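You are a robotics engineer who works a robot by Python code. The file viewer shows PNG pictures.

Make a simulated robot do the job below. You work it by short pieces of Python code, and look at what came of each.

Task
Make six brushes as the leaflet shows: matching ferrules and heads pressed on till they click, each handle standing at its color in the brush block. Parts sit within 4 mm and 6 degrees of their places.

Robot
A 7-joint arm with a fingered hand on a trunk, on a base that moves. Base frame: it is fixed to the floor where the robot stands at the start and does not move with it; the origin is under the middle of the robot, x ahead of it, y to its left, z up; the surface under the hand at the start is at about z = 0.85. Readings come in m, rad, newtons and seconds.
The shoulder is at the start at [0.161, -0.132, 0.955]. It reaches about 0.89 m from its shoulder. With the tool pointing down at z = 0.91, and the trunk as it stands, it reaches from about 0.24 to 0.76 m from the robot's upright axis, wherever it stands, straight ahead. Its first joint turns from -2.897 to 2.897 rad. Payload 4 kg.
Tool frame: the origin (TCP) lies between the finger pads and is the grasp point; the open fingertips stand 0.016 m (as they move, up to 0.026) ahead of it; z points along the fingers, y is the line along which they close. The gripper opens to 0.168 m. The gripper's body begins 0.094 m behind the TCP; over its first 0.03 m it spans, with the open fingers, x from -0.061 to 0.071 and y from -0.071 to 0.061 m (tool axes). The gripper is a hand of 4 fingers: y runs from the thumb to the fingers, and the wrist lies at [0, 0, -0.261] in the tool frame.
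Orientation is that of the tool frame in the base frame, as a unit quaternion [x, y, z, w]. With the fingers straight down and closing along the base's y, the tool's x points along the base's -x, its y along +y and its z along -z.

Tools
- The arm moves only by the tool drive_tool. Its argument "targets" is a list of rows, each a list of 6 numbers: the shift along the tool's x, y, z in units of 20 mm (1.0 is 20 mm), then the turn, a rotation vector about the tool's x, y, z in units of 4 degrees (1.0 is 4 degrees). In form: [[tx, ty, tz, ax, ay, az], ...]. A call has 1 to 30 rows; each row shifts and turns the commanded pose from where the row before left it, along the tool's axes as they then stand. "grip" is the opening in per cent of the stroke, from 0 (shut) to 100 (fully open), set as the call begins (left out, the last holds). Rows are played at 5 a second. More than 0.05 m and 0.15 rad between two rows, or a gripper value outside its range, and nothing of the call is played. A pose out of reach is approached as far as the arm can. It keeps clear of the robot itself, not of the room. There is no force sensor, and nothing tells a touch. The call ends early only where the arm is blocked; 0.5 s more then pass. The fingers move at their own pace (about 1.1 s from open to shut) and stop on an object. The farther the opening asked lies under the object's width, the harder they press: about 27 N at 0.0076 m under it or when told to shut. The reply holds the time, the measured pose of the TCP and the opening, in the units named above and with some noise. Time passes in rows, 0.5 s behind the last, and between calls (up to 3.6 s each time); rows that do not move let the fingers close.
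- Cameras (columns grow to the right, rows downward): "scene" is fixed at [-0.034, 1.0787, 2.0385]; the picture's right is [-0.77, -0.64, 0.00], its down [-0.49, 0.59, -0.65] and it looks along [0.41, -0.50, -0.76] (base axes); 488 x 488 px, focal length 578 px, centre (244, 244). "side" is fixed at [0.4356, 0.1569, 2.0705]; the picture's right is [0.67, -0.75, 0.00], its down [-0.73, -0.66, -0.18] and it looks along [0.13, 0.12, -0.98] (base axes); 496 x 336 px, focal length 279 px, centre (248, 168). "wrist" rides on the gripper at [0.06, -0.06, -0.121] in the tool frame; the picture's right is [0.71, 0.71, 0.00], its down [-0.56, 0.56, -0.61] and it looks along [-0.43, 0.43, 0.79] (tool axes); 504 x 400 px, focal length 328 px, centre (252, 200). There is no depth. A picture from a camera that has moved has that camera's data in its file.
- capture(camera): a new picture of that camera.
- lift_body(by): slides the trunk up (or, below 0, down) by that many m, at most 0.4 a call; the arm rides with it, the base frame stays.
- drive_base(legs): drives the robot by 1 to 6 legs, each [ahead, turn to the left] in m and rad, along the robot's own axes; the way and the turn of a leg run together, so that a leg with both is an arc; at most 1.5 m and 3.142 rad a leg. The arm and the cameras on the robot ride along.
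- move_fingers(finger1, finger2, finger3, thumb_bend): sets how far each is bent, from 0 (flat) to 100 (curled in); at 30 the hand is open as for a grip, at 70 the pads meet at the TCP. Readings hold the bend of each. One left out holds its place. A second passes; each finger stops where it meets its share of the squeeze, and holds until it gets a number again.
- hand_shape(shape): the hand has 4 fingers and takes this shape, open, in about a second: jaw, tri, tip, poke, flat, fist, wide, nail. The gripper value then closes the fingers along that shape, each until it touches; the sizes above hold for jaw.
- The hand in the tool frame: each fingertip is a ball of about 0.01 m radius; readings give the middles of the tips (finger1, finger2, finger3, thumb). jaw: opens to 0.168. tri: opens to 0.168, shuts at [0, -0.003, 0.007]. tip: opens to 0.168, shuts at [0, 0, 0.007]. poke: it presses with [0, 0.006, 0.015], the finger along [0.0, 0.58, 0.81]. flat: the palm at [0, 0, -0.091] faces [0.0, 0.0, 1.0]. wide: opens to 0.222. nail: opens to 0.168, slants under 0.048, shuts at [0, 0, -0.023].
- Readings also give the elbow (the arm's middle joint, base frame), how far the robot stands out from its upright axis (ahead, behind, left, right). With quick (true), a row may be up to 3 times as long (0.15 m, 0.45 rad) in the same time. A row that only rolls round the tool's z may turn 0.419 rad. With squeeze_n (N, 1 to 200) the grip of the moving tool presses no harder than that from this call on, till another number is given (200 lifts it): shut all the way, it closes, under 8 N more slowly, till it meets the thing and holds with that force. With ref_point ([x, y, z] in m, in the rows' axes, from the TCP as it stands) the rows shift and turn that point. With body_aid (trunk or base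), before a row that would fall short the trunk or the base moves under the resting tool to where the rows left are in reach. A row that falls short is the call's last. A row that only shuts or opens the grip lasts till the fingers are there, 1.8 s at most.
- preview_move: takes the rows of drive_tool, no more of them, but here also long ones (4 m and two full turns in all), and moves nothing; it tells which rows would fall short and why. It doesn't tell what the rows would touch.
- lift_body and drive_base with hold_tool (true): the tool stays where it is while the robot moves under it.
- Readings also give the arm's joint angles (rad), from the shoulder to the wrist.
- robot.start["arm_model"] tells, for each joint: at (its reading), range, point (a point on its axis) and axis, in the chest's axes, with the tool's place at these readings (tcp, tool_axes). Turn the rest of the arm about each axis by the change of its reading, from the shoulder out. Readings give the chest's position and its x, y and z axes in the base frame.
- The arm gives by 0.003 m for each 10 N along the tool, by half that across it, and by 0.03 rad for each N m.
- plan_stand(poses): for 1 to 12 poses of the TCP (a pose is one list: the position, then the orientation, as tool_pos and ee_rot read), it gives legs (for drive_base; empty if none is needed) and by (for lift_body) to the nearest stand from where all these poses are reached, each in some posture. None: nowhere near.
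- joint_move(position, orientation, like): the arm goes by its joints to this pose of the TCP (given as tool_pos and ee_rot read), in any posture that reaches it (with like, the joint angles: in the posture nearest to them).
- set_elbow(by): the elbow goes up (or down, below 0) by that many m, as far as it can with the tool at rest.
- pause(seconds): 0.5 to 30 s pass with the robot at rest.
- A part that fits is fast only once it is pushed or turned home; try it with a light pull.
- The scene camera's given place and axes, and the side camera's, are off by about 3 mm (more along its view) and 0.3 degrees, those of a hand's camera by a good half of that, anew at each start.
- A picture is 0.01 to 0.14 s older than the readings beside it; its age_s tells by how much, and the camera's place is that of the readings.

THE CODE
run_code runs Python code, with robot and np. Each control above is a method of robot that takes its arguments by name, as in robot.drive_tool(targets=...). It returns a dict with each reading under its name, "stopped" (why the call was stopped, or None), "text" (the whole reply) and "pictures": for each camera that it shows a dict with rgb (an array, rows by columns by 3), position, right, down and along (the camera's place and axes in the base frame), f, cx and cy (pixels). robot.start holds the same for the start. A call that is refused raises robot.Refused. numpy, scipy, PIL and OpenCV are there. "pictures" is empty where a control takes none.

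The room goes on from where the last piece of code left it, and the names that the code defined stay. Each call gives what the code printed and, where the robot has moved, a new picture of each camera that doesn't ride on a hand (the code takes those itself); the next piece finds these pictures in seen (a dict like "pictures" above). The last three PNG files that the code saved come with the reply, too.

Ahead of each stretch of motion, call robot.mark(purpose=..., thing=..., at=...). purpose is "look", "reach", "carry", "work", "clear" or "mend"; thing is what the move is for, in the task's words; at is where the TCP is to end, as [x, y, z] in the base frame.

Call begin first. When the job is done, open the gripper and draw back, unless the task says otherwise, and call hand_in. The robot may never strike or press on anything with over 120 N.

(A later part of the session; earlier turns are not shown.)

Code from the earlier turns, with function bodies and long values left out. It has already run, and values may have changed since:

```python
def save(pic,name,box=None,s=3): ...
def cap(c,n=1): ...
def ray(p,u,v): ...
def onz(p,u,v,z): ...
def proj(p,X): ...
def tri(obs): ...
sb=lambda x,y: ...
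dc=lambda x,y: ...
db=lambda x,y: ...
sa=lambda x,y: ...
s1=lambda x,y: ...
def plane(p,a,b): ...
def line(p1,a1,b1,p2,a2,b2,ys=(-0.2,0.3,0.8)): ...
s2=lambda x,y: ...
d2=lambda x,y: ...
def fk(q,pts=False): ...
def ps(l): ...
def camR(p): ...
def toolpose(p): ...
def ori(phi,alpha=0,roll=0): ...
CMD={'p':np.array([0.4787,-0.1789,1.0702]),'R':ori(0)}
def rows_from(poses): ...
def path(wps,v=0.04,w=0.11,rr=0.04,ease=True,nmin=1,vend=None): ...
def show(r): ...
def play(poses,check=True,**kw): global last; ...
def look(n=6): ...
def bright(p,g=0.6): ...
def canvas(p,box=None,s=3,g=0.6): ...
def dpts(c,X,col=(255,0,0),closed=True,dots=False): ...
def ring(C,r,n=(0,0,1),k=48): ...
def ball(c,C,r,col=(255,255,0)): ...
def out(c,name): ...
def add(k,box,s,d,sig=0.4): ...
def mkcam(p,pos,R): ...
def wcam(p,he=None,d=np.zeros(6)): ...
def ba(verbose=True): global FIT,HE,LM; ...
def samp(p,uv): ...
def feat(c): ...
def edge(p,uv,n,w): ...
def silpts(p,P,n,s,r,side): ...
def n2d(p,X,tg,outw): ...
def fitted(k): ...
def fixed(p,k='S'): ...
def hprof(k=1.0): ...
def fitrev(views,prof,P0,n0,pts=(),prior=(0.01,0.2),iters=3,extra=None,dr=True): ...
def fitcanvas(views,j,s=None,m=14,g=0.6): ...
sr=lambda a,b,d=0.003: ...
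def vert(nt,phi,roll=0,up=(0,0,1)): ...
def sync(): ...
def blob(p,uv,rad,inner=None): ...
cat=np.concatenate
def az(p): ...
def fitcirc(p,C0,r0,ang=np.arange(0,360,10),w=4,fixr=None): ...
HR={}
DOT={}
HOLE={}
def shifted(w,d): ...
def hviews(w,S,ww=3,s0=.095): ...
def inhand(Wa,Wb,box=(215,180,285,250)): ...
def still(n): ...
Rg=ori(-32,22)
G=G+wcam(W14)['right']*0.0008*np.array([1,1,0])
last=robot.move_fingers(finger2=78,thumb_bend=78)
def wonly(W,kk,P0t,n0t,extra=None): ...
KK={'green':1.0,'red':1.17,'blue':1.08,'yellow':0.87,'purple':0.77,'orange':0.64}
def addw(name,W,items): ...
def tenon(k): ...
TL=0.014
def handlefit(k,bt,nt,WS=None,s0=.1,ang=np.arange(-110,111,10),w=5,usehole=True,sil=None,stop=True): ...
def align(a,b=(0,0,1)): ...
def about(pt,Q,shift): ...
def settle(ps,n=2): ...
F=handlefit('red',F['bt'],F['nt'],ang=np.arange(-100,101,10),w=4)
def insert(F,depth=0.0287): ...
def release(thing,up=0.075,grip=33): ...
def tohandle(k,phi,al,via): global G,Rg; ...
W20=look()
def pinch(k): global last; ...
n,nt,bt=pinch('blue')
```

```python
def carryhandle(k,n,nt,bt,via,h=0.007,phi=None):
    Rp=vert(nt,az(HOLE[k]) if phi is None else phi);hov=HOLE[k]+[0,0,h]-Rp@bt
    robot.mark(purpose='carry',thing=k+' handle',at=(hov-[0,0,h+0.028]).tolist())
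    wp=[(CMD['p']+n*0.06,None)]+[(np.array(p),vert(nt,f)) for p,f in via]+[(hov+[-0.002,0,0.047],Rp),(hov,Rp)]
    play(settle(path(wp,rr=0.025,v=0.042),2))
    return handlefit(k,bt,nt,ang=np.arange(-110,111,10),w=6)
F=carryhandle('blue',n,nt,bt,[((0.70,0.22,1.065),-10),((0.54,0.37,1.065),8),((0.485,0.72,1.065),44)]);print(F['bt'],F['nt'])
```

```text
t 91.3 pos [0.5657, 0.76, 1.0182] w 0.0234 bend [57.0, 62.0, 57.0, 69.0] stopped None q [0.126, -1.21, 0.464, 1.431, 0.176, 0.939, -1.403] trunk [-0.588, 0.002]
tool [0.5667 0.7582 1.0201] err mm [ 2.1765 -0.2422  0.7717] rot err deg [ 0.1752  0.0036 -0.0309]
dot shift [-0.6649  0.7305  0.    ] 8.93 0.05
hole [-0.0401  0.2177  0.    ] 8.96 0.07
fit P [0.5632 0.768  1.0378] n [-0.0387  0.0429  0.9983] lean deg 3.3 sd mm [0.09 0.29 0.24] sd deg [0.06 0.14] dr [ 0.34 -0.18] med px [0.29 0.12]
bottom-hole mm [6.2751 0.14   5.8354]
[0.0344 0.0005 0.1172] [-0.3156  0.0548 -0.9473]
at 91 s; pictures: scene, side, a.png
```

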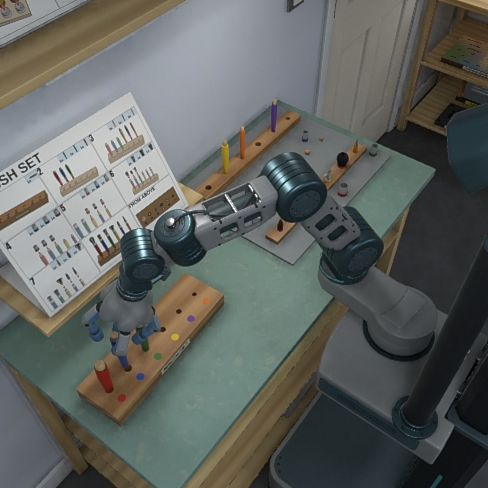

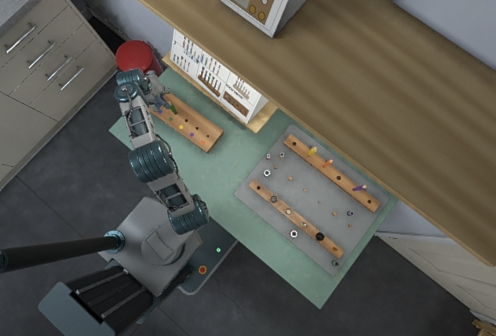

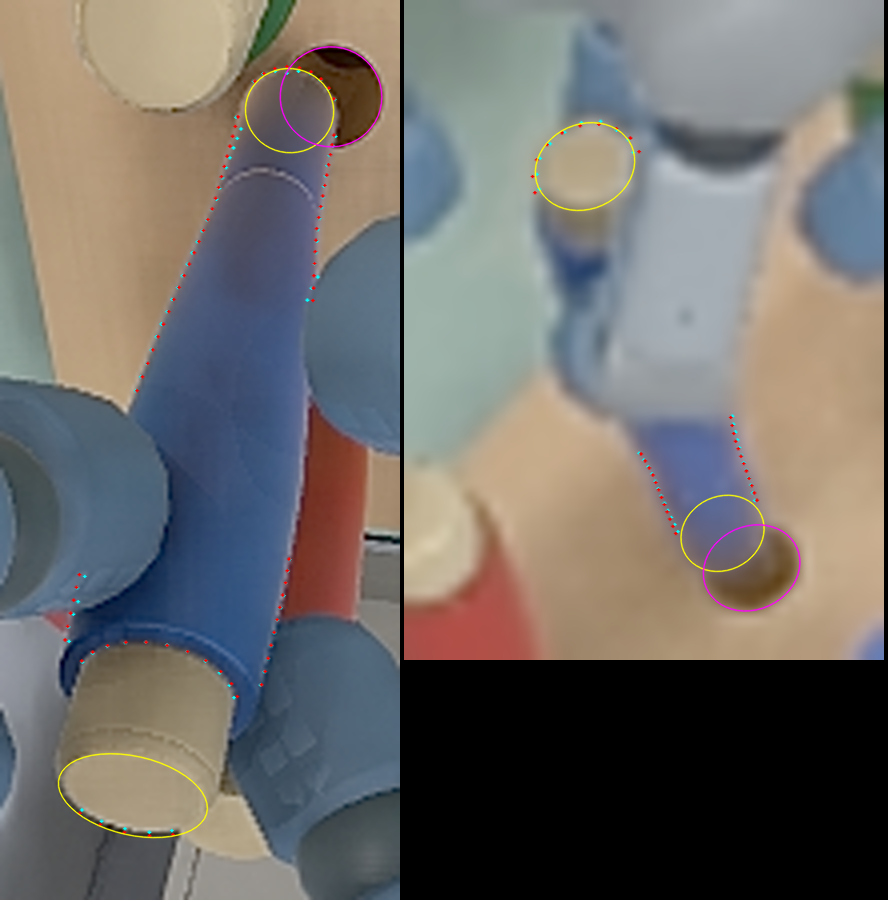

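```python
def center(k,F,h=0.003,g=1.0,**kw):
    e=F['e'];play(settle(path([about(F['bt'],align(F['n']),[-e[0]*g,-e[1]*g,h-e[2]])],v=0.01)))
    F=handlefit(k,F['bt'],F['nt'],ang=np.arange(-100,101,10),w=4,**kw);print(F['bt'],F['nt']);return F
F=center('blue',F)
```

```text
t 92.3 pos [0.5652, 0.7525, 1.0151] w 0.0234 bend [57.0, 62.0, 57.0, 69.0] stopped None q [0.175, -1.218, 0.452, 1.464, 0.072, 0.902, -1.342] trunk [-0.588, 0.002]
tool [0.5644 0.7533 1.0165] err mm [1.461  0.2698 0.1532] rot err deg [-0.006  -0.2954 -0.0837]
dot shift [ 0.1479 -0.1942  0.    ] 8.93 0.04
hole [0.3524 0.4951 0.    ] 8.65 0.12
fit P [0.5628 0.763  1.0337] n [-0.0031  0.0203  0.9998] lean deg 1.2 sd mm [0.1  0.33 0.23] sd deg [0.06 0.13] dr [ 0.31 -0.09] med px [0.22 0.1 ]
bottom-hole mm [ 0.9279 -1.7396  1.4819]
[ 0.0356 -0.0003  0.1176] [-0.3285  0.0652 -0.9423]
at 92 s; pictures: scene, side, a.png
```

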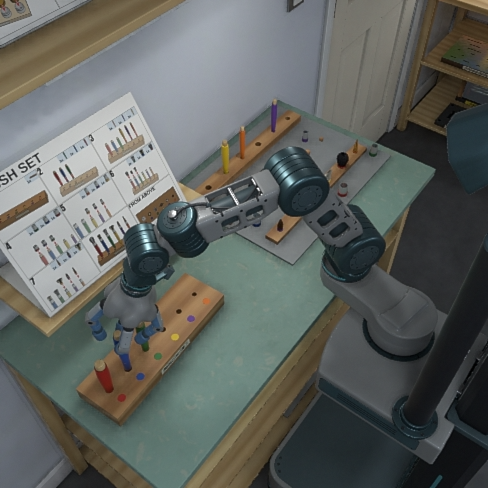

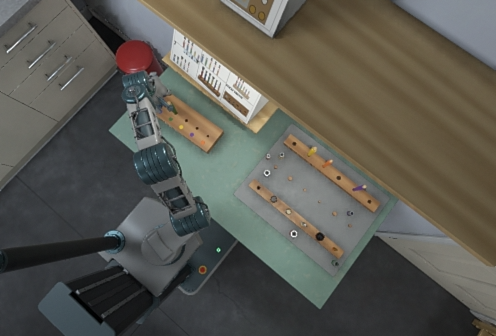

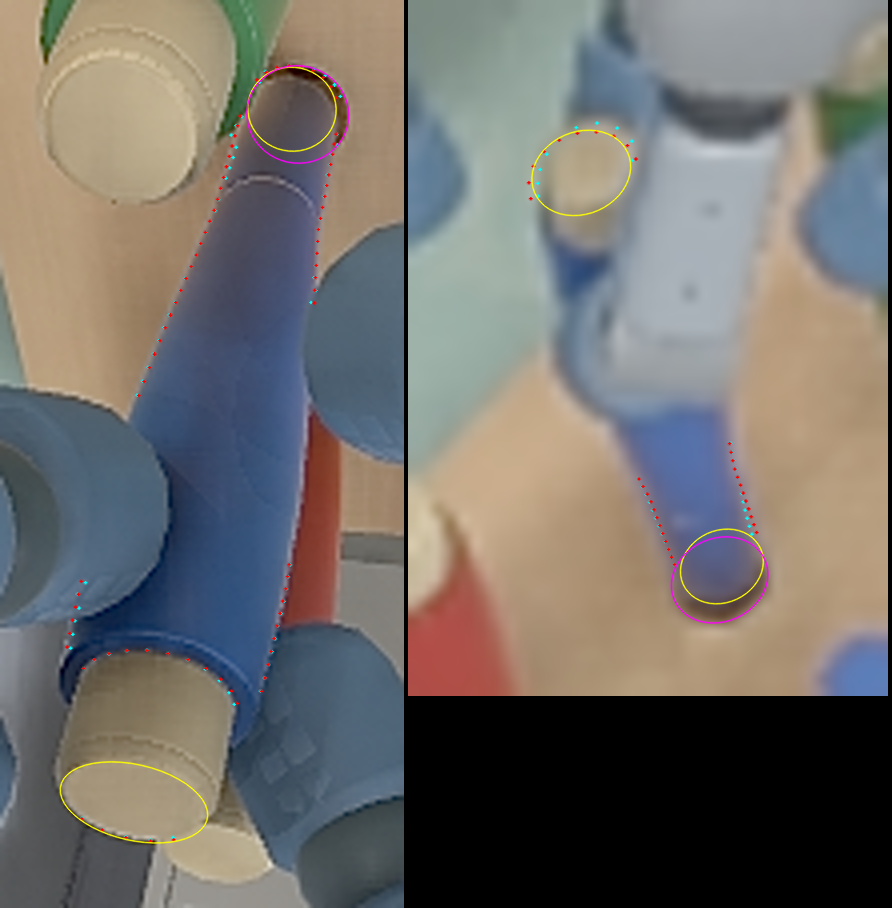

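```python
W=F['W'];u=proj(wcam(W),HOLE['blue']);c1=canvas(W,(u[0]-24,u[1]-20,u[0]+20,u[1]+45),12,g=0.45)
u=proj(fixed(F['S']),HOLE['blue']);c2=canvas(F['S'],(u[0]-12,u[1]-18,u[0]+10,u[1]+8),28,g=0.6)
out([c1,c2],'a.png')
kk=KK['blue'];wc=wcam(W);d=DOT['blue']-fitcirc(wc,DOT['blue'],0.009)[0]
V=hviews(shifted(wc,d),F['S'],ww=3,s0=.1);V[0]['rings']=[(-TL,tenon('blue'),np.arange(-70,71,14))];V[0]['sil']=[(sr(.066,.122),1),(cat([sr(.018,.036,.002),sr(.094,.13)]),-1)]
V[1]['sil']=[(cat([sr(.003,.02),sr(.1,.128)]),-1),(sr(.1,.128),1)]
P,n=fitrev(V,hprof(kk),F['P'],[0,0,1],prior=(0.003,0.02));print((P-n*.14-HOLE['blue'])*1e3)
cs=[fitcanvas(V,0,4,m=16),fitcanvas(V,1,14,m=10)]
for c in cs:
    dpts(c,ring(P-n*0.140,0.007*kk,n),(255,255,0));dpts(c,ring(HOLE['blue'],HR['blue']+0.0005),(255,0,255));dpts(c,ring(P-n*.11,0.0074*kk,n),(255,255,0))
out(cs,'b.png')
```

```text
fit P [0.5625 0.7607 1.0353] n [-0.0047 -0.0032  1.    ] lean deg 0.3 sd mm [0.1  0.56 0.43] sd deg [0.07 0.3 ] dr [ 0.41 -0.05] med px [0.14 0.08]
[ 0.7708 -0.7618  3.0566]
at 92 s; pictures: a.png, b.png
```

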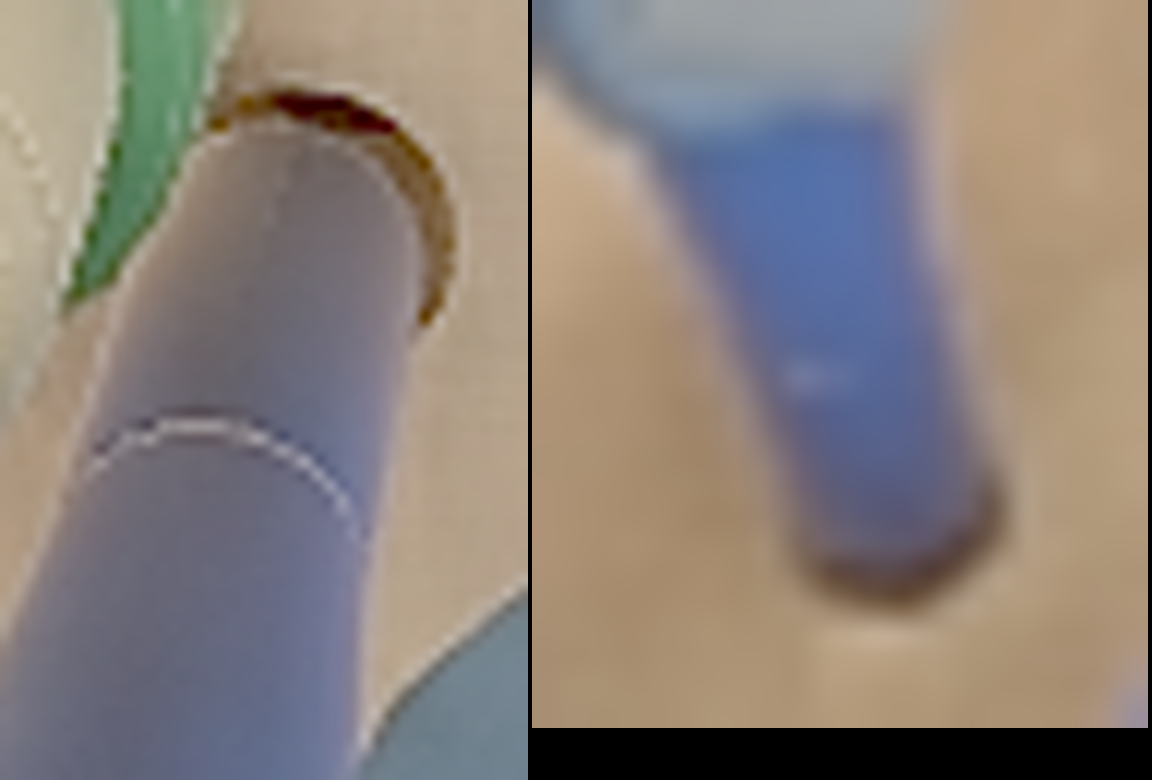

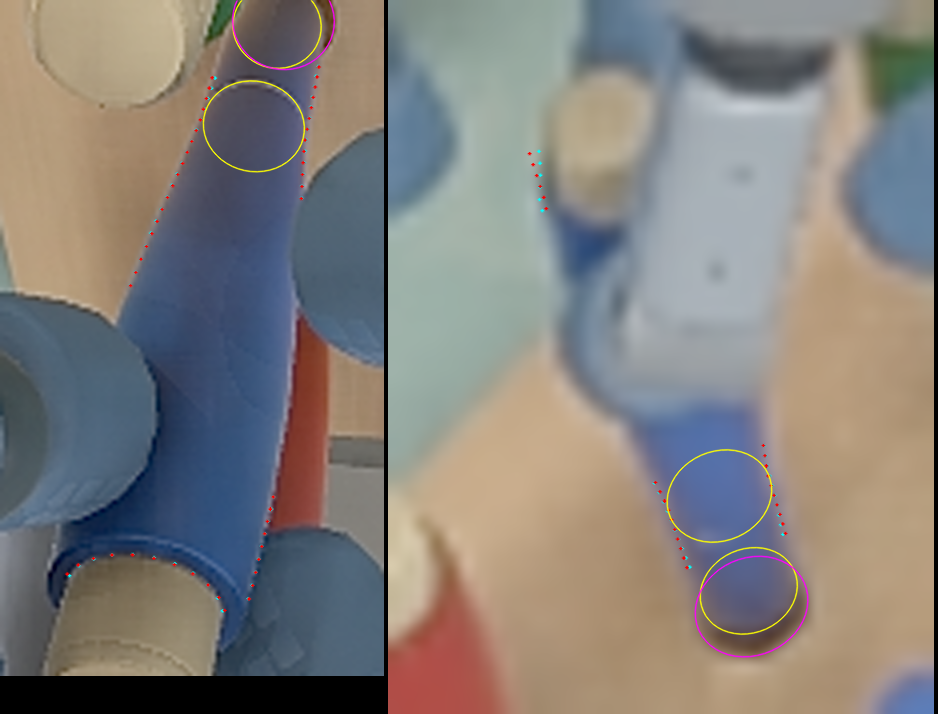

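```python
F['e']=np.array([0.0008,-0.0008,0.0028]);W22=insert(F,0.029)
```

```text
t 94.0 pos [0.5645, 0.7546, 0.9837] w 0.0234 bend [57.0, 62.0, 57.0, 69.0] stopped None q [0.187, -1.23, 0.494, 1.506, 0.066, 0.817, -1.332] trunk [-0.588, 0.002]
tool [0.5648 0.7541 0.9849] err mm [2.6166 0.2682 0.361 ] rot err deg [-0.1165 -0.3722 -0.1496]
slip px [-0.01  0.3 ] [[0.0373, -0.0002, 0.0068], [-0.0001, 0.0255, 0.0076], [-0.0371, 0.0, 0.0065], [-0.0002, -0.0096, 0.006]]
at 94 s; pictures: scene, side, a.png
```

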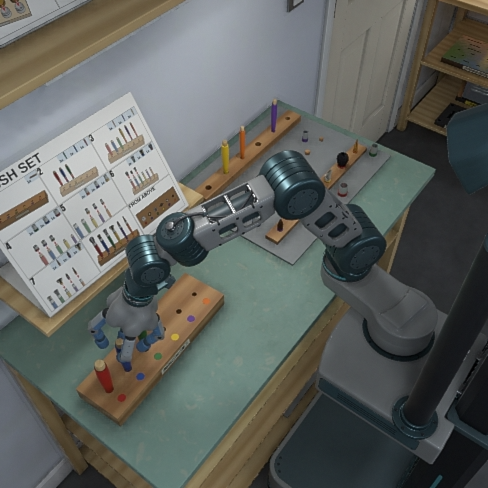

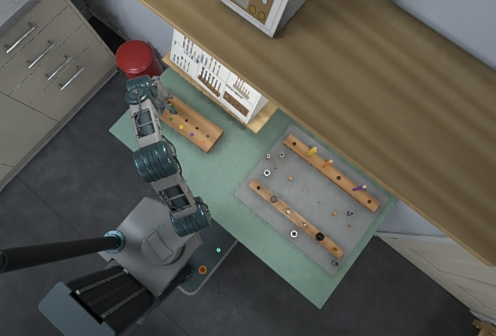

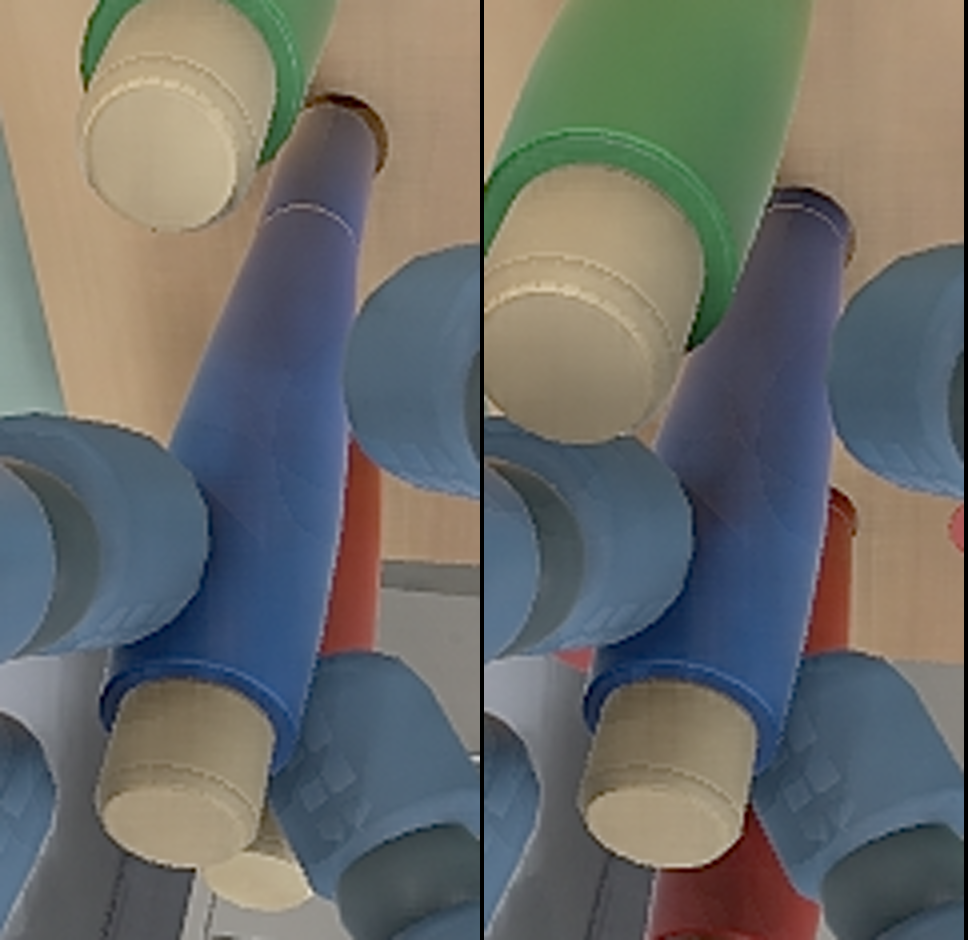

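```python
release('blue handle');W23=look()
W24=tohandle('yellow',-25,18,[([0.55,0.34,1.08],ori(2,18))])
```

```text
t 95.9 pos [0.5644, 0.7551, 1.0604] w 0.0549 bend [57.0, 57.0, 57.0, 57.0] stopped None q [0.124, -1.162, 0.393, 1.396, 0.084, 1.026, -1.361] trunk [-0.588, 0.002]
tool [0.5642 0.7548 1.0593] err mm [ 2.023   0.975  -0.2054] rot err deg [ 0.0077 -0.3356 -0.1325]
t 100.7 pos [0.8118, 0.1343, 1.0376] w 0.0549 bend [57.0, 57.0, 57.0, 57.0] stopped None q [0.712, -0.579, 0.609, 1.129, 0.23, 1.098, -1.443] trunk [-0.588, 0.002]
tool [0.8109 0.1339 1.0393] err mm [ 0.401  -2.3282  0.6302] rot err deg [ 0.1197 -0.0007 -0.2198]
at 101 s; pictures: scene, side, a.png
```

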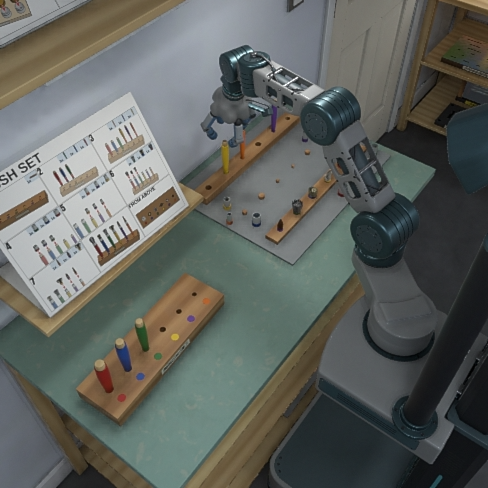

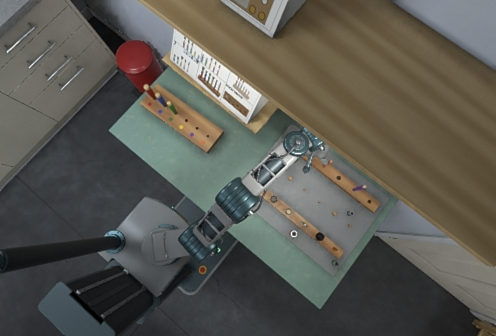

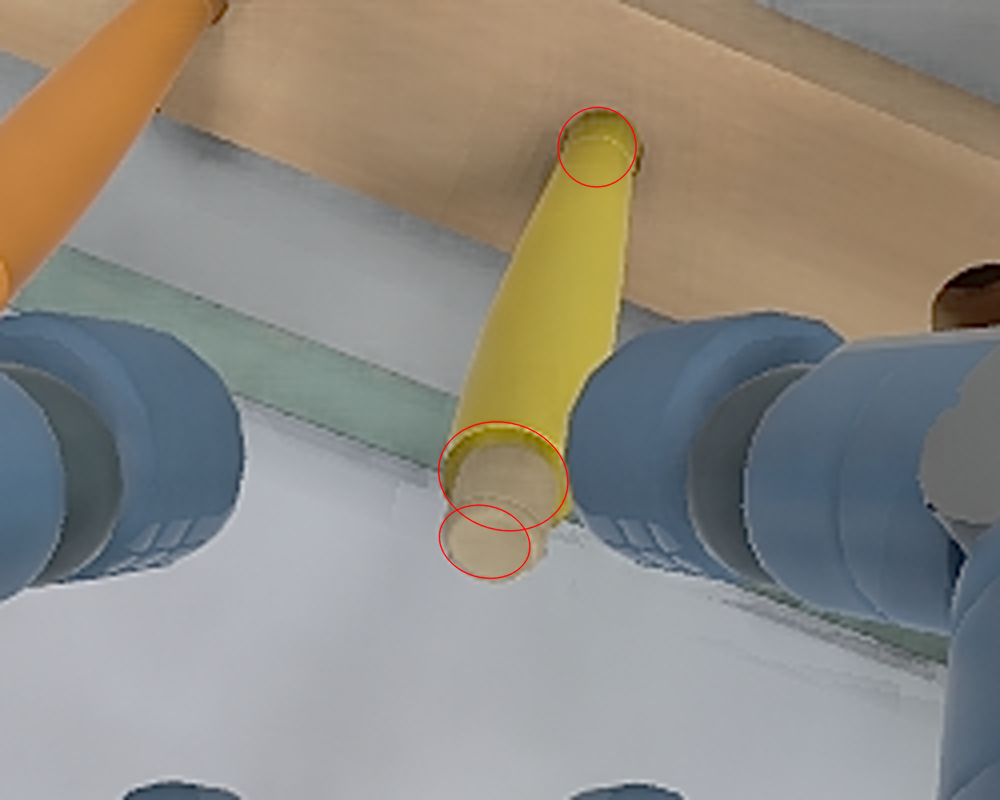

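```python
n,nt,bt=pinch('yellow')
```

```text
t 102.4 pos [0.8098, 0.1365, 0.9815] w 0.0549 bend [57.0, 57.0, 57.0, 57.0] stopped None q [0.784, -0.667, 0.665, 1.234, 0.187, 0.941, -1.374] trunk [-0.588, 0.002]
tool [0.8099 0.137  0.9826] err mm [-0.5942  0.7389  1.9316] rot err deg [ 0.0449 -0.0626 -0.2232]
t 103.7 pos [0.81, 0.1367, 0.9815] w 0.0235 bend [57.0, 64.0, 57.0, 69.0] stopped None q [0.784, -0.667, 0.665, 1.232, 0.185, 0.941, -1.372] trunk [-0.588, 0.002]
[[0.0358, 0.0007, 0.0068], [0.0002, 0.0231, 0.0054], [-0.0371, 0.0, 0.0065], [-0.0001, -0.0107, 0.0052]]
tool [0.8101 0.1371 0.9826] err mm [-0.3734  0.8386  1.9705] rot err deg [ 0.0773 -0.0784 -0.2   ]
fit P [0.8135 0.1399 1.0006] n [0.0158 0.0034 0.9999] lean deg 0.9 sd mm [0.81 0.14 0.62] sd deg [0.51 0.1 ] dr [0.28] med px [0.1]
fit P [0.8142 0.1409 1.0008] n [0.0193 0.0186 0.9996] lean deg 1.5 sd mm [0.8  0.15 0.62] sd deg [0.5  0.11] dr [0.34] med px [0.1]
n [0.0035 0.0152 0.9999] nt [-0.3065  0.017  -0.9517] bt [0.0368 0.0021 0.1161] grip point [0.0022 0.004  0.0086]
at 104 s; pictures: scene, side, a.png
```

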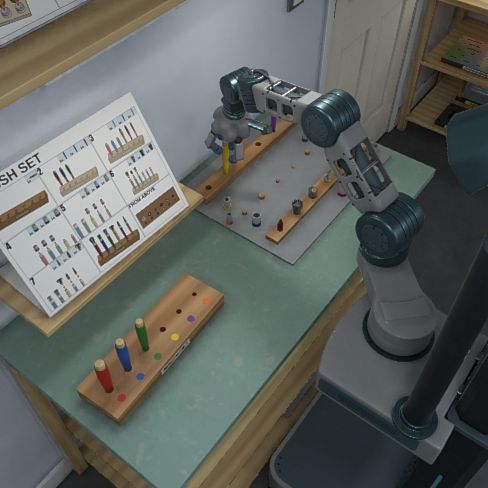

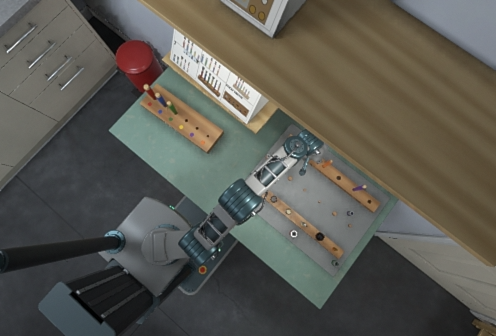

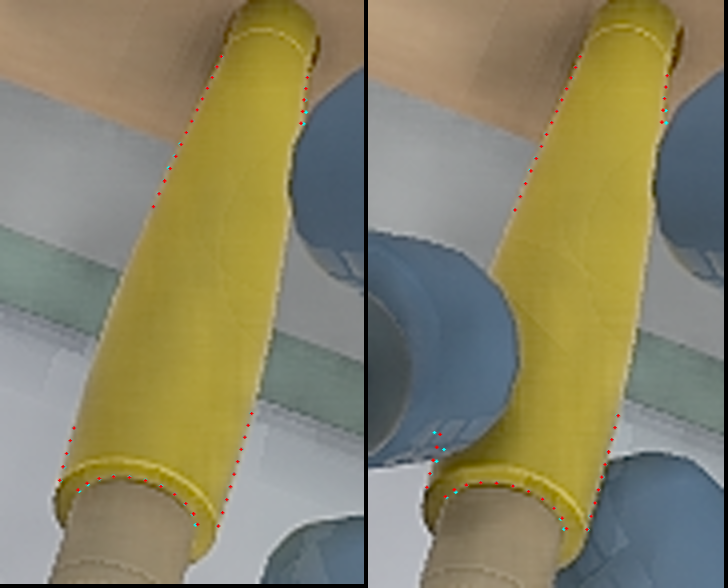

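```python
def settled(nt,bt,ny=0.05):
    gp=bt+nt*.113;n2=np.array([nt[0],ny,nt[2]]);n2/=np.linalg.norm(n2);return n2,gp-n2*.113
nt,bt=settled(nt,bt)
F=carryhandle('yellow',n,nt,bt,[((0.71,0.17,1.065),-14),((0.56,0.37,1.065),8),((0.545,0.58,1.06),32)]);print(F['bt'],F['nt'])
```

```text
t 108.5 pos [0.5758, 0.6392, 1.0198] w 0.0233 bend [57.0, 63.0, 57.0, 73.0] stopped None q [0.428, -1.368, 0.271, 1.709, 0.101, 0.852, -1.293] trunk [-0.588, 0.002]
tool [0.575  0.6386 1.021 ] err mm [-0.7787  0.3255  0.0345] rot err deg [-0.119  -0.064  -0.0267]
dot shift [ 1.1385 -0.242   0.    ] 8.91 0.03
hole [0.3563 0.3902 0.    ] 7.46 0.06
fit P [0.5746 0.6441 1.0402] n [-0.0038 -0.0091  1.    ] lean deg 0.6 sd mm [0.14 0.4  0.27] sd deg [0.06 0.15] dr [ 0.51 -0.14] med px [0.2  0.16]
bottom-hole mm [1.5624 3.2978 7.8756]
[0.0343 0.0004 0.116 ] [-0.2979  0.0424 -0.9537]
at 108 s; pictures: scene, side, a.png
```

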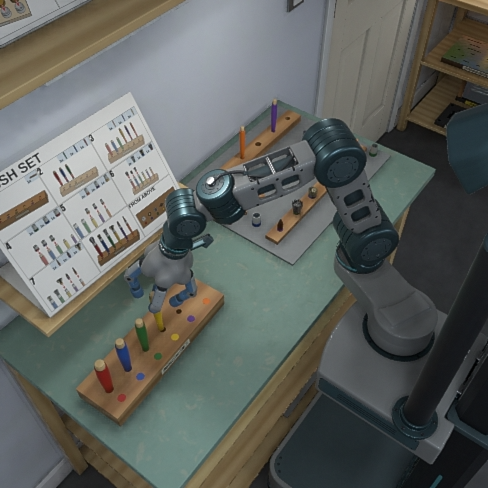

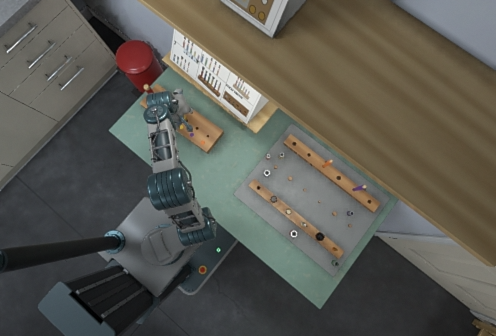

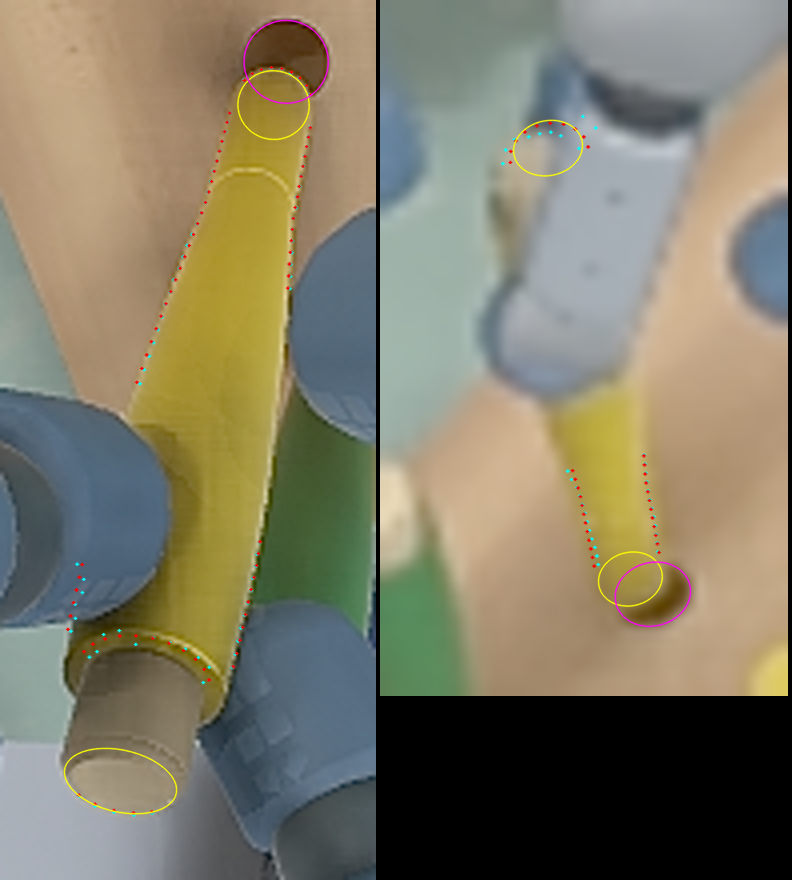

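```python
print(last['fingertips'])
nt2=np.array([-0.31,0.07,-0.948]);bt2=F['bt']+[0,0,-0.001]
sil=[(sr(.066,.134),1),(cat([sr(.018,.036,.002),sr(.094,.134)]),-1)]
F=handlefit('yellow',bt2,nt2,(F['W'],F['S']),s0=.09,w=4,sil=sil,stop=False);print(F['bt'],F['nt'])
```

```text
[[0.0358, 0.0007, 0.0068], [0.0001, 0.0243, 0.0071], [-0.0371, 0.0, 0.0065], [-0.0002, -0.007, 0.0043]]
dot shift [ 1.1385 -0.242   0.    ] 8.91 0.03
hole [0.3563 0.3902 0.    ] 7.46 0.06
fit P [0.5752 0.6459 1.0402] n [0.0001 0.0038 1.    ] lean deg 0.2 sd mm [0.13 0.37 0.28] sd deg [0.06 0.13] dr [0.5  0.14] med px [0.15 0.1 ]
bottom-hole mm [1.5671 3.2136 7.9024]
[0.0343 0.0004 0.116 ] [-0.3081  0.0506 -0.95  ]
at 108 s; pictures: a.png
```

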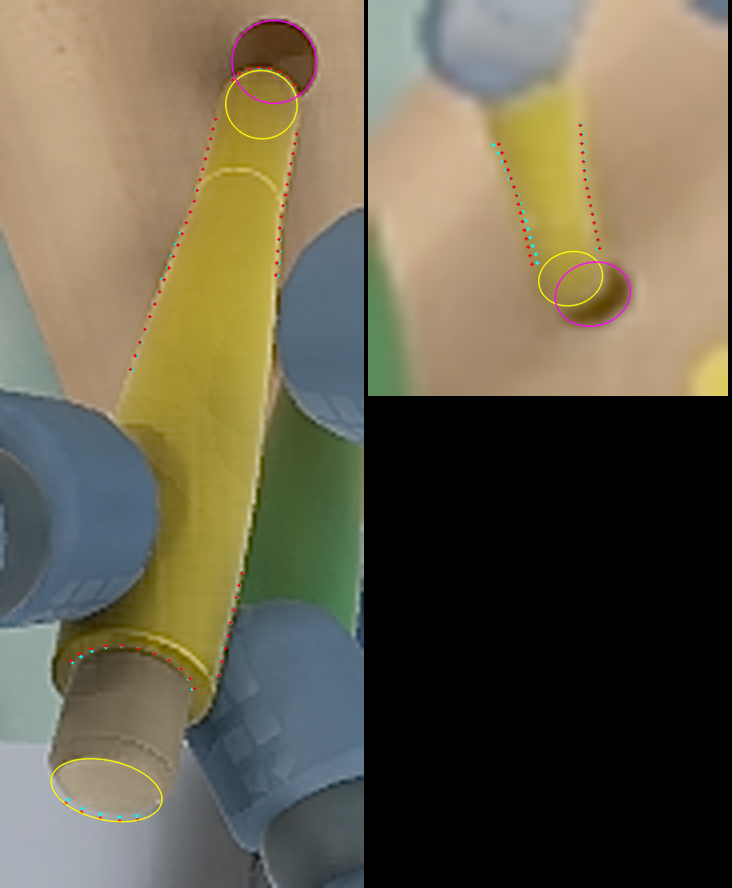

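```python
F=center('yellow',F,h=0.004,s0=.09,sil=sil,stop=False)
```

```text
t 109.5 pos [0.5757, 0.6362, 1.0159] w 0.0233 bend [57.0, 63.0, 57.0, 73.0] stopped None q [0.442, -1.368, 0.269, 1.726, 0.082, 0.834, -1.288] trunk [-0.588, 0.002]
tool [0.5762 0.636  1.0173] err mm [1.9971 1.4819 0.2926] rot err deg [ 0.0553  0.1161 -0.1172]
dot shift [-0.595  -1.7998  0.    ] 8.91 0.03
hole [0.3935 0.4157 0.    ] 7.44 0.09
fit P [0.5745 0.6403 1.0361] n [ 0.0003 -0.0161  0.9999] lean deg 0.9 sd mm [0.12 0.34 0.24] sd deg [0.06 0.13] dr [ 0.63 -0.14] med px [0.19 0.08]
bottom-hole mm [0.8506 0.4889 3.7928]
[0.0341 0.0007 0.1166] [-0.2987  0.0417 -0.9534]
at 110 s; pictures: scene, side, a.png
```

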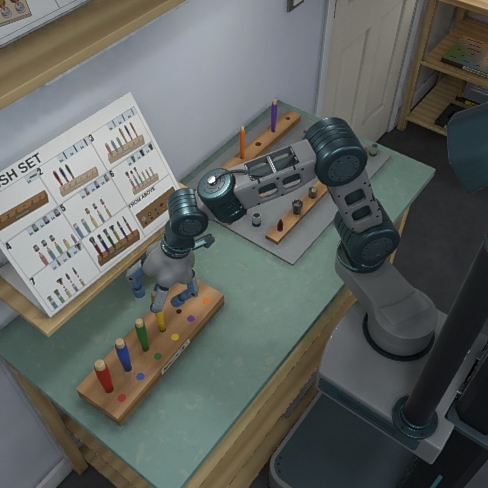

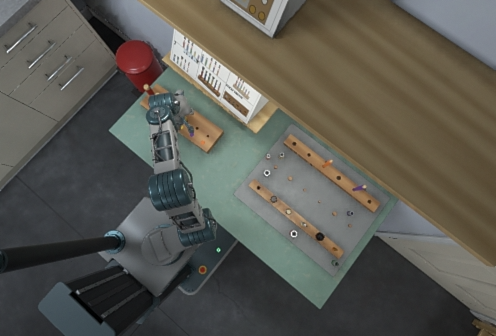

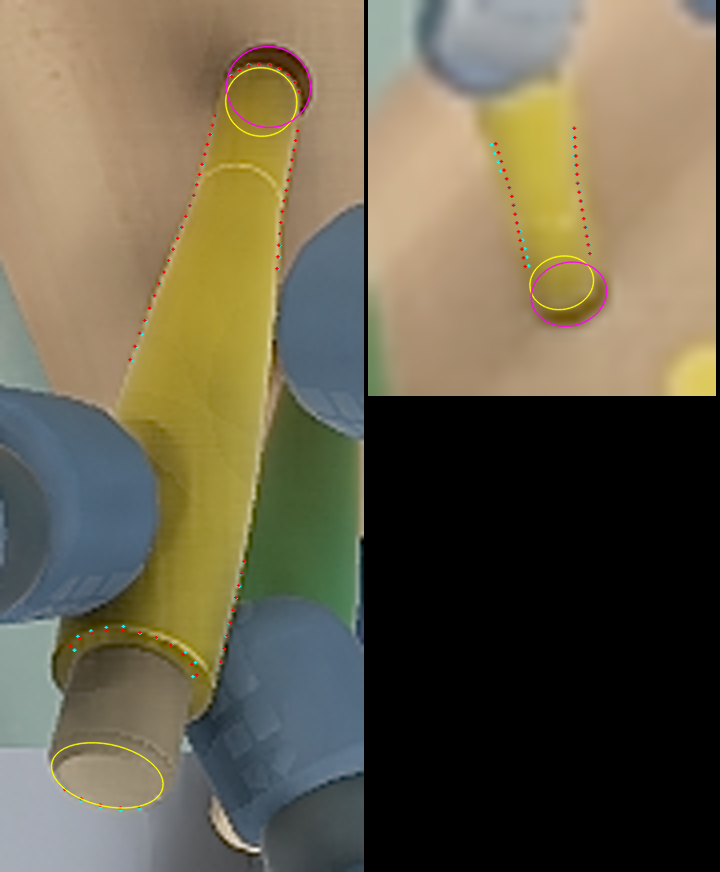

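```python
W25=insert(F,0.029)
```

```text
t 111.2 pos [0.5754, 0.6355, 0.9843] w 0.0233 bend [57.0, 63.0, 57.0, 73.0] stopped None q [0.452, -1.382, 0.312, 1.778, 0.075, 0.737, -1.276] trunk [-0.588, 0.002]
tool [0.5744 0.6358 0.9858] err mm [1.0695 1.7384 1.5669] rot err deg [0.1025 0.1285 0.0191]
slip px [0.12 0.41] [[0.0358, 0.0007, 0.0068], [0.0001, 0.0243, 0.0071], [-0.0371, 0.0, 0.0065], [-0.0002, -0.007, 0.0043]]
at 111 s; pictures: scene, side, a.png
```

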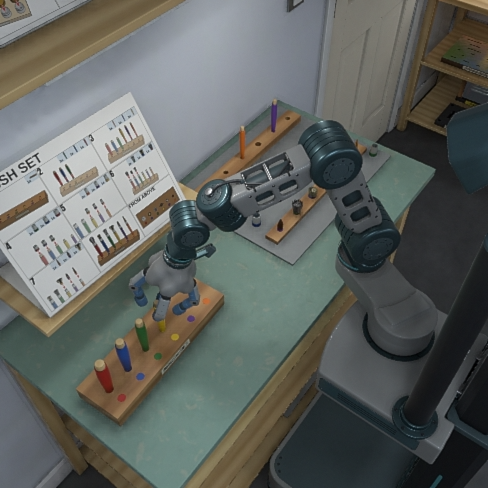

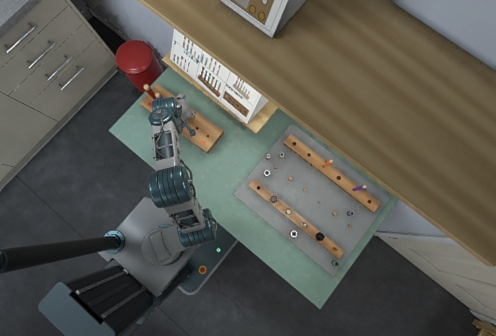

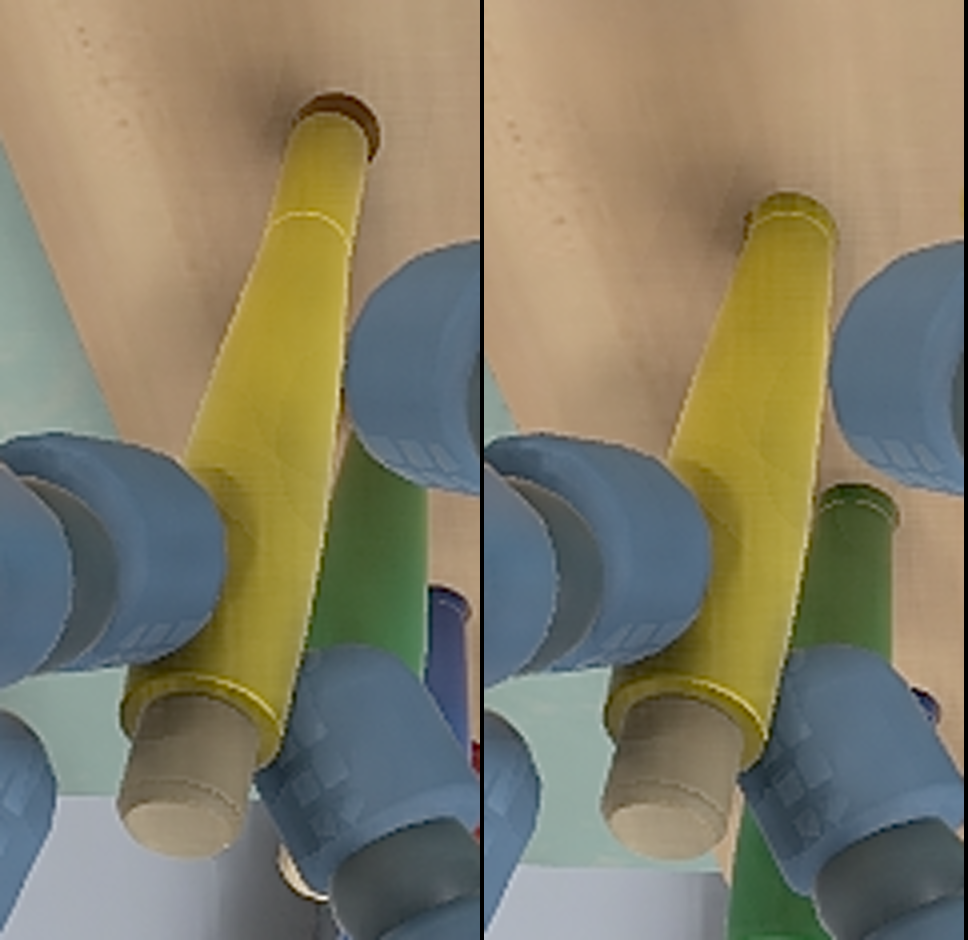

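```python
release('yellow handle');W26=look()
W27=tohandle('purple',-34,32,[([0.58,0.30,1.08],ori(-4,22))])
```

```text
t 113.3 pos [0.5774, 0.6348, 1.0584] w 0.0547 bend [57.0, 57.0, 57.0, 57.0] stopped None q [0.4, -1.323, 0.204, 1.66, 0.093, 0.963, -1.307] trunk [-0.588, 0.002]
tool [0.5775 0.6338 1.0591] err mm [ 4.2169 -0.2243 -0.1226] rot err deg [ 0.1141 -0.0046 -0.1029]
t 118.4 pos [0.8197, -0.0983, 1.0398] w 0.0547 bend [57.0, 57.0, 57.0, 57.0] stopped None q [0.871, -0.372, 0.812, 0.88, 0.12, 0.894, -1.55] trunk [-0.588, 0.002]
tool [ 0.8206 -0.099   1.039 ] err mm [1.2556 1.3413 1.0942] rot err deg [-0.1297  0.1076 -0.0014]
at 118 s; pictures: scene, side, a.png
```

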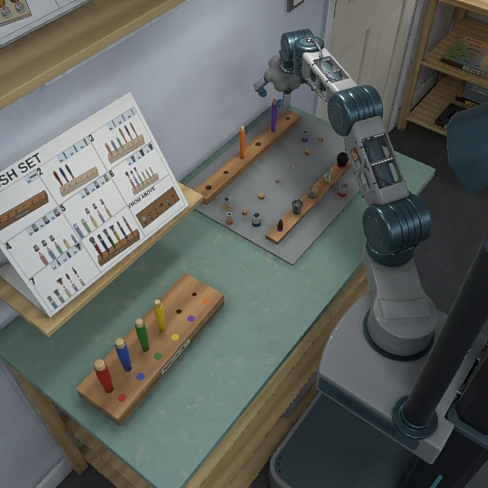

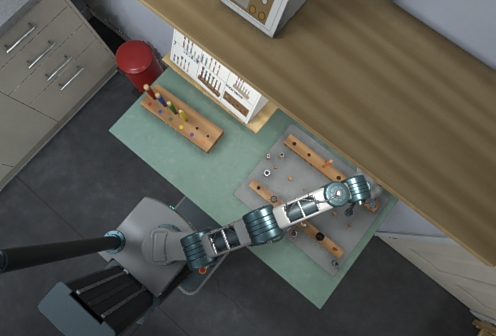

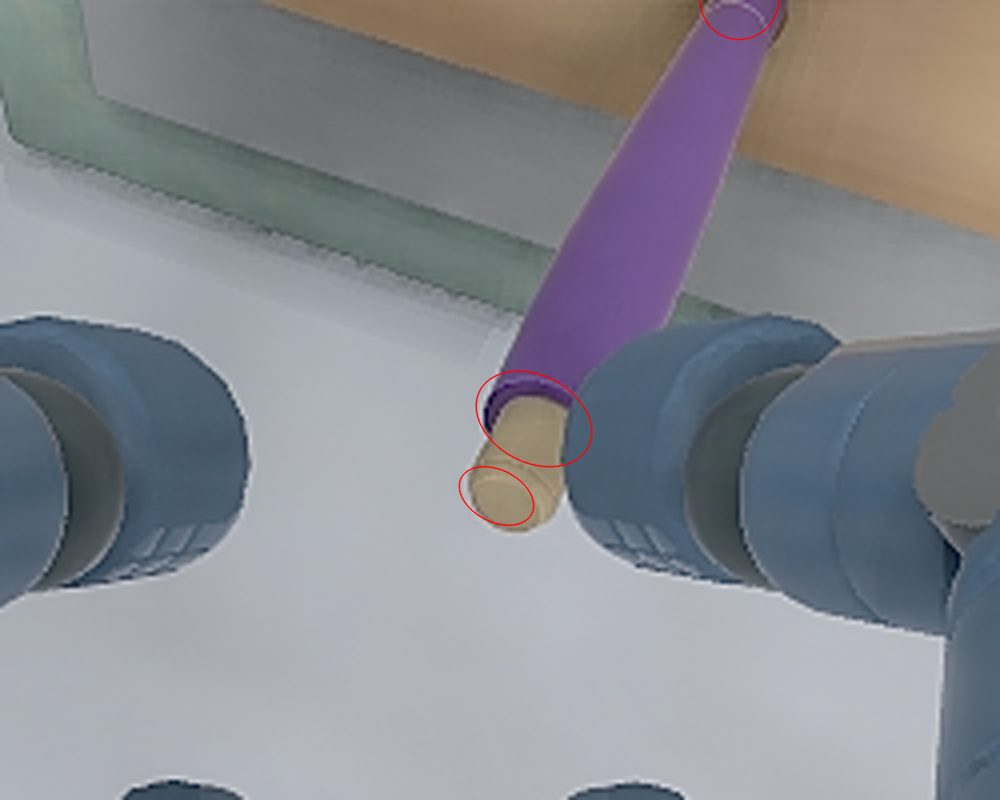

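```python
def pinch(k,th=69.5,f2=80):
    play(settle(path([(G,Rg)],v=0.02),1));Wa=look()
    global last
    last=robot.move_fingers(finger2=f2,thumb_bend=th);show(last);print(last['fingertips'])
    Wb=look();res=[];cs=[]
    for W in(Wa,Wb):
        w=wcam(W);K=fitcirc(w,[*LM['T'+k][:2],0.8853],HR[k]+.0005,np.arange(-100,101,10),w=5,fixr=0.0003)[0]
        V=[dict(p=w,sil=[(cat([sr(.016,.024,.002),sr(.066,.108)]),1),(cat([sr(.016,.036,.002),sr(.094,.108)]),-1)],rings=[(-TL,tenon(k),np.arange(-70,71,14))],w=6)]
        P,n=fitrev(V,hprof(KK[k]),K+[0,0,0.1155],[0,0,1],prior=(0.003,0.03),extra=lambda P,n:(P-n*0.1155-K)/0.0007);res.append((K,n));cs.append(fitcanvas(V,0,4,m=25))
    out(cs,'a.png');n=res[1][1]-res[0][1]+[0,0,1];n/=np.linalg.norm(n)
    nt=Wb['R'].T@n;bt=Wb['R'].T@(res[1][0]-n*0.0245-Wb['t']);print('n',n,'nt',nt,'bt',bt,'grip point',bt+nt*.113);return n,nt,bt
n,nt,bt=pinch('purple')
```

```text
t 120.0 pos [0.8198, -0.1011, 0.9819] w 0.0547 bend [57.0, 57.0, 57.0, 57.0] stopped None q [0.944, -0.464, 0.867, 0.983, 0.115, 0.735, -1.517] trunk [-0.588, 0.002]
tool [ 0.8199 -0.0995  0.982 ] err mm [0.515  0.8552 2.0242] rot err deg [-0.1477 -0.0366 -0.0742]
t 121.2 pos [0.8197, -0.101, 0.9823] w 0.0253 bend [57.0, 69.0, 57.0, 69.0] stopped None q [0.944, -0.463, 0.866, 0.983, 0.115, 0.735, -1.517] trunk [-0.588, 0.002]
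[[0.0358, 0.0007, 0.0068], [0.0006, 0.0162, 0.0033], [-0.0371, 0.0, 0.0065], [0.0001, -0.0154, 0.0087]]
tool [ 0.8198 -0.0995  0.9825] err mm [0.4524 0.8508 2.5938] rot err deg [-0.1627 -0.0657 -0.068 ]
fit P [ 0.8238 -0.0991  1.001 ] n [ 0.0019 -0.0009  1.    ] lean deg 0.1 sd mm [1.08 0.13 0.52] sd deg [0.58 0.1 ] dr [0.28] med px [0.06]
fit P [ 0.8216 -0.1038  1.0007] n [-0.0174 -0.0423  0.999 ] lean deg 2.6 sd mm [1.11 0.18 0.55] sd deg [0.6  0.13] dr [0.3] med px [0.12]
n [-0.0193 -0.0414  0.999 ] nt [-0.5376 -0.0468 -0.8419] bt [0.0625 0.0038 0.1045] grip point [ 0.0018 -0.0015  0.0093]
at 121 s; pictures: scene, side, a.png
```

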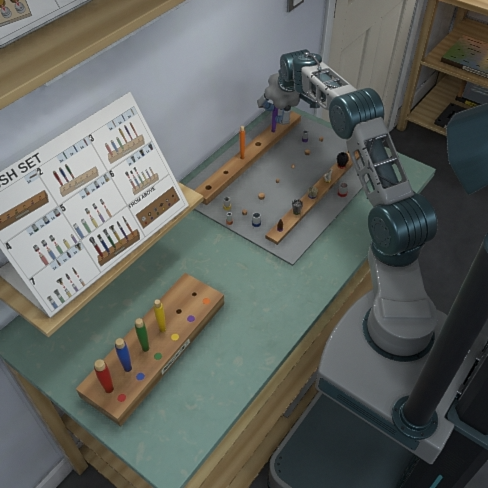

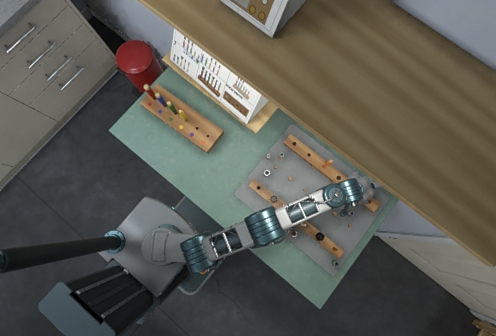

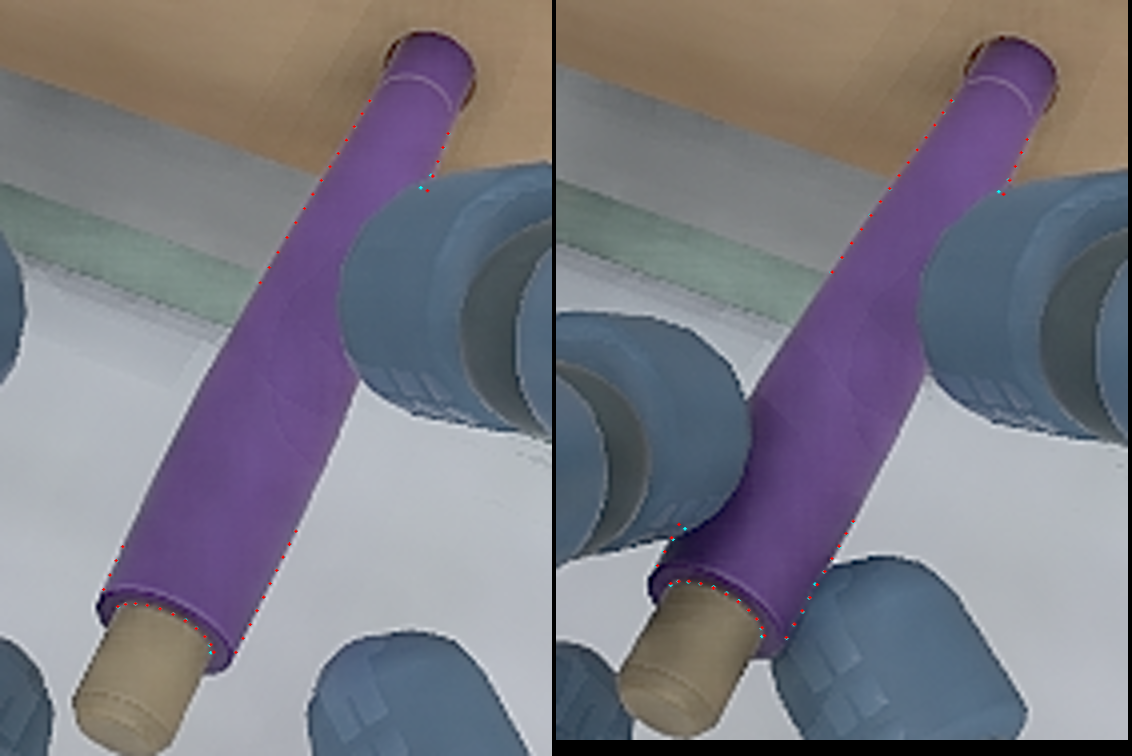

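```python
nt,bt=settled(nt,bt,-0.09)
def carryhandle(k,n,nt,bt,via,h=0.009,phi=None):
    Rp=vert(nt,az(HOLE[k]) if phi is None else phi);hov=HOLE[k]+[0,0,h]-Rp@bt
    robot.mark(purpose='carry',thing=k+' handle',at=(hov-[0,0,h+0.028]).tolist())
    wp=[(CMD['p']+n*0.055,None)]+[(np.array(p),vert(nt,f)) for p,f in via]+[(hov+[-0.002,-0.004,0.04],Rp),(hov,Rp)]
    play(settle(path(wp,rr=0.025,v=0.042),2));print(last['fingertips'])
    W,S=look(),cap('scene',8);c=canvas(wcam(W),(190,0,370,260),3);P=W['t']+W['R']@(bt+nt*.14);nn=W['R']@nt
    dpts(c,ring(P,tenon(k)-.001,nn));dpts(c,ring(P-nn*.14,.007*KK[k],nn));dpts(c,ring(HOLE[k],HR[k]+.0005),(255,0,255))
    u=proj(fixed(S),HOLE[k]);out([c,canvas(S,(u[0]-25,u[1]-50,u[0]+25,u[1]+15),12)],'b.png');return W,S
WS=carryhandle('purple',n,nt,bt,[((0.73,-0.02,1.06),-30),((0.59,0.30,1.06),-4),((0.565,0.50,1.055),24)])
```

```text
t 126.3 pos [0.5755, 0.584, 1.0222] w 0.0227 bend [57.0, 65.0, 57.0, 73.0] stopped None q [0.391, -1.525, 0.012, 2.145, 0.461, 0.51, -1.267] trunk [-0.588, 0.002]
[[0.0358, 0.0007, 0.0068], [0.0004, 0.0214, 0.005], [-0.0371, 0.0, 0.0065], [0.0001, -0.0081, 0.0053]]
tool [0.577  0.5834 1.023 ] err mm [2.0165 0.9286 0.0878] rot err deg [ 0.0877  0.0764 -0.2523]
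at 126 s; pictures: scene, side, b.png
```

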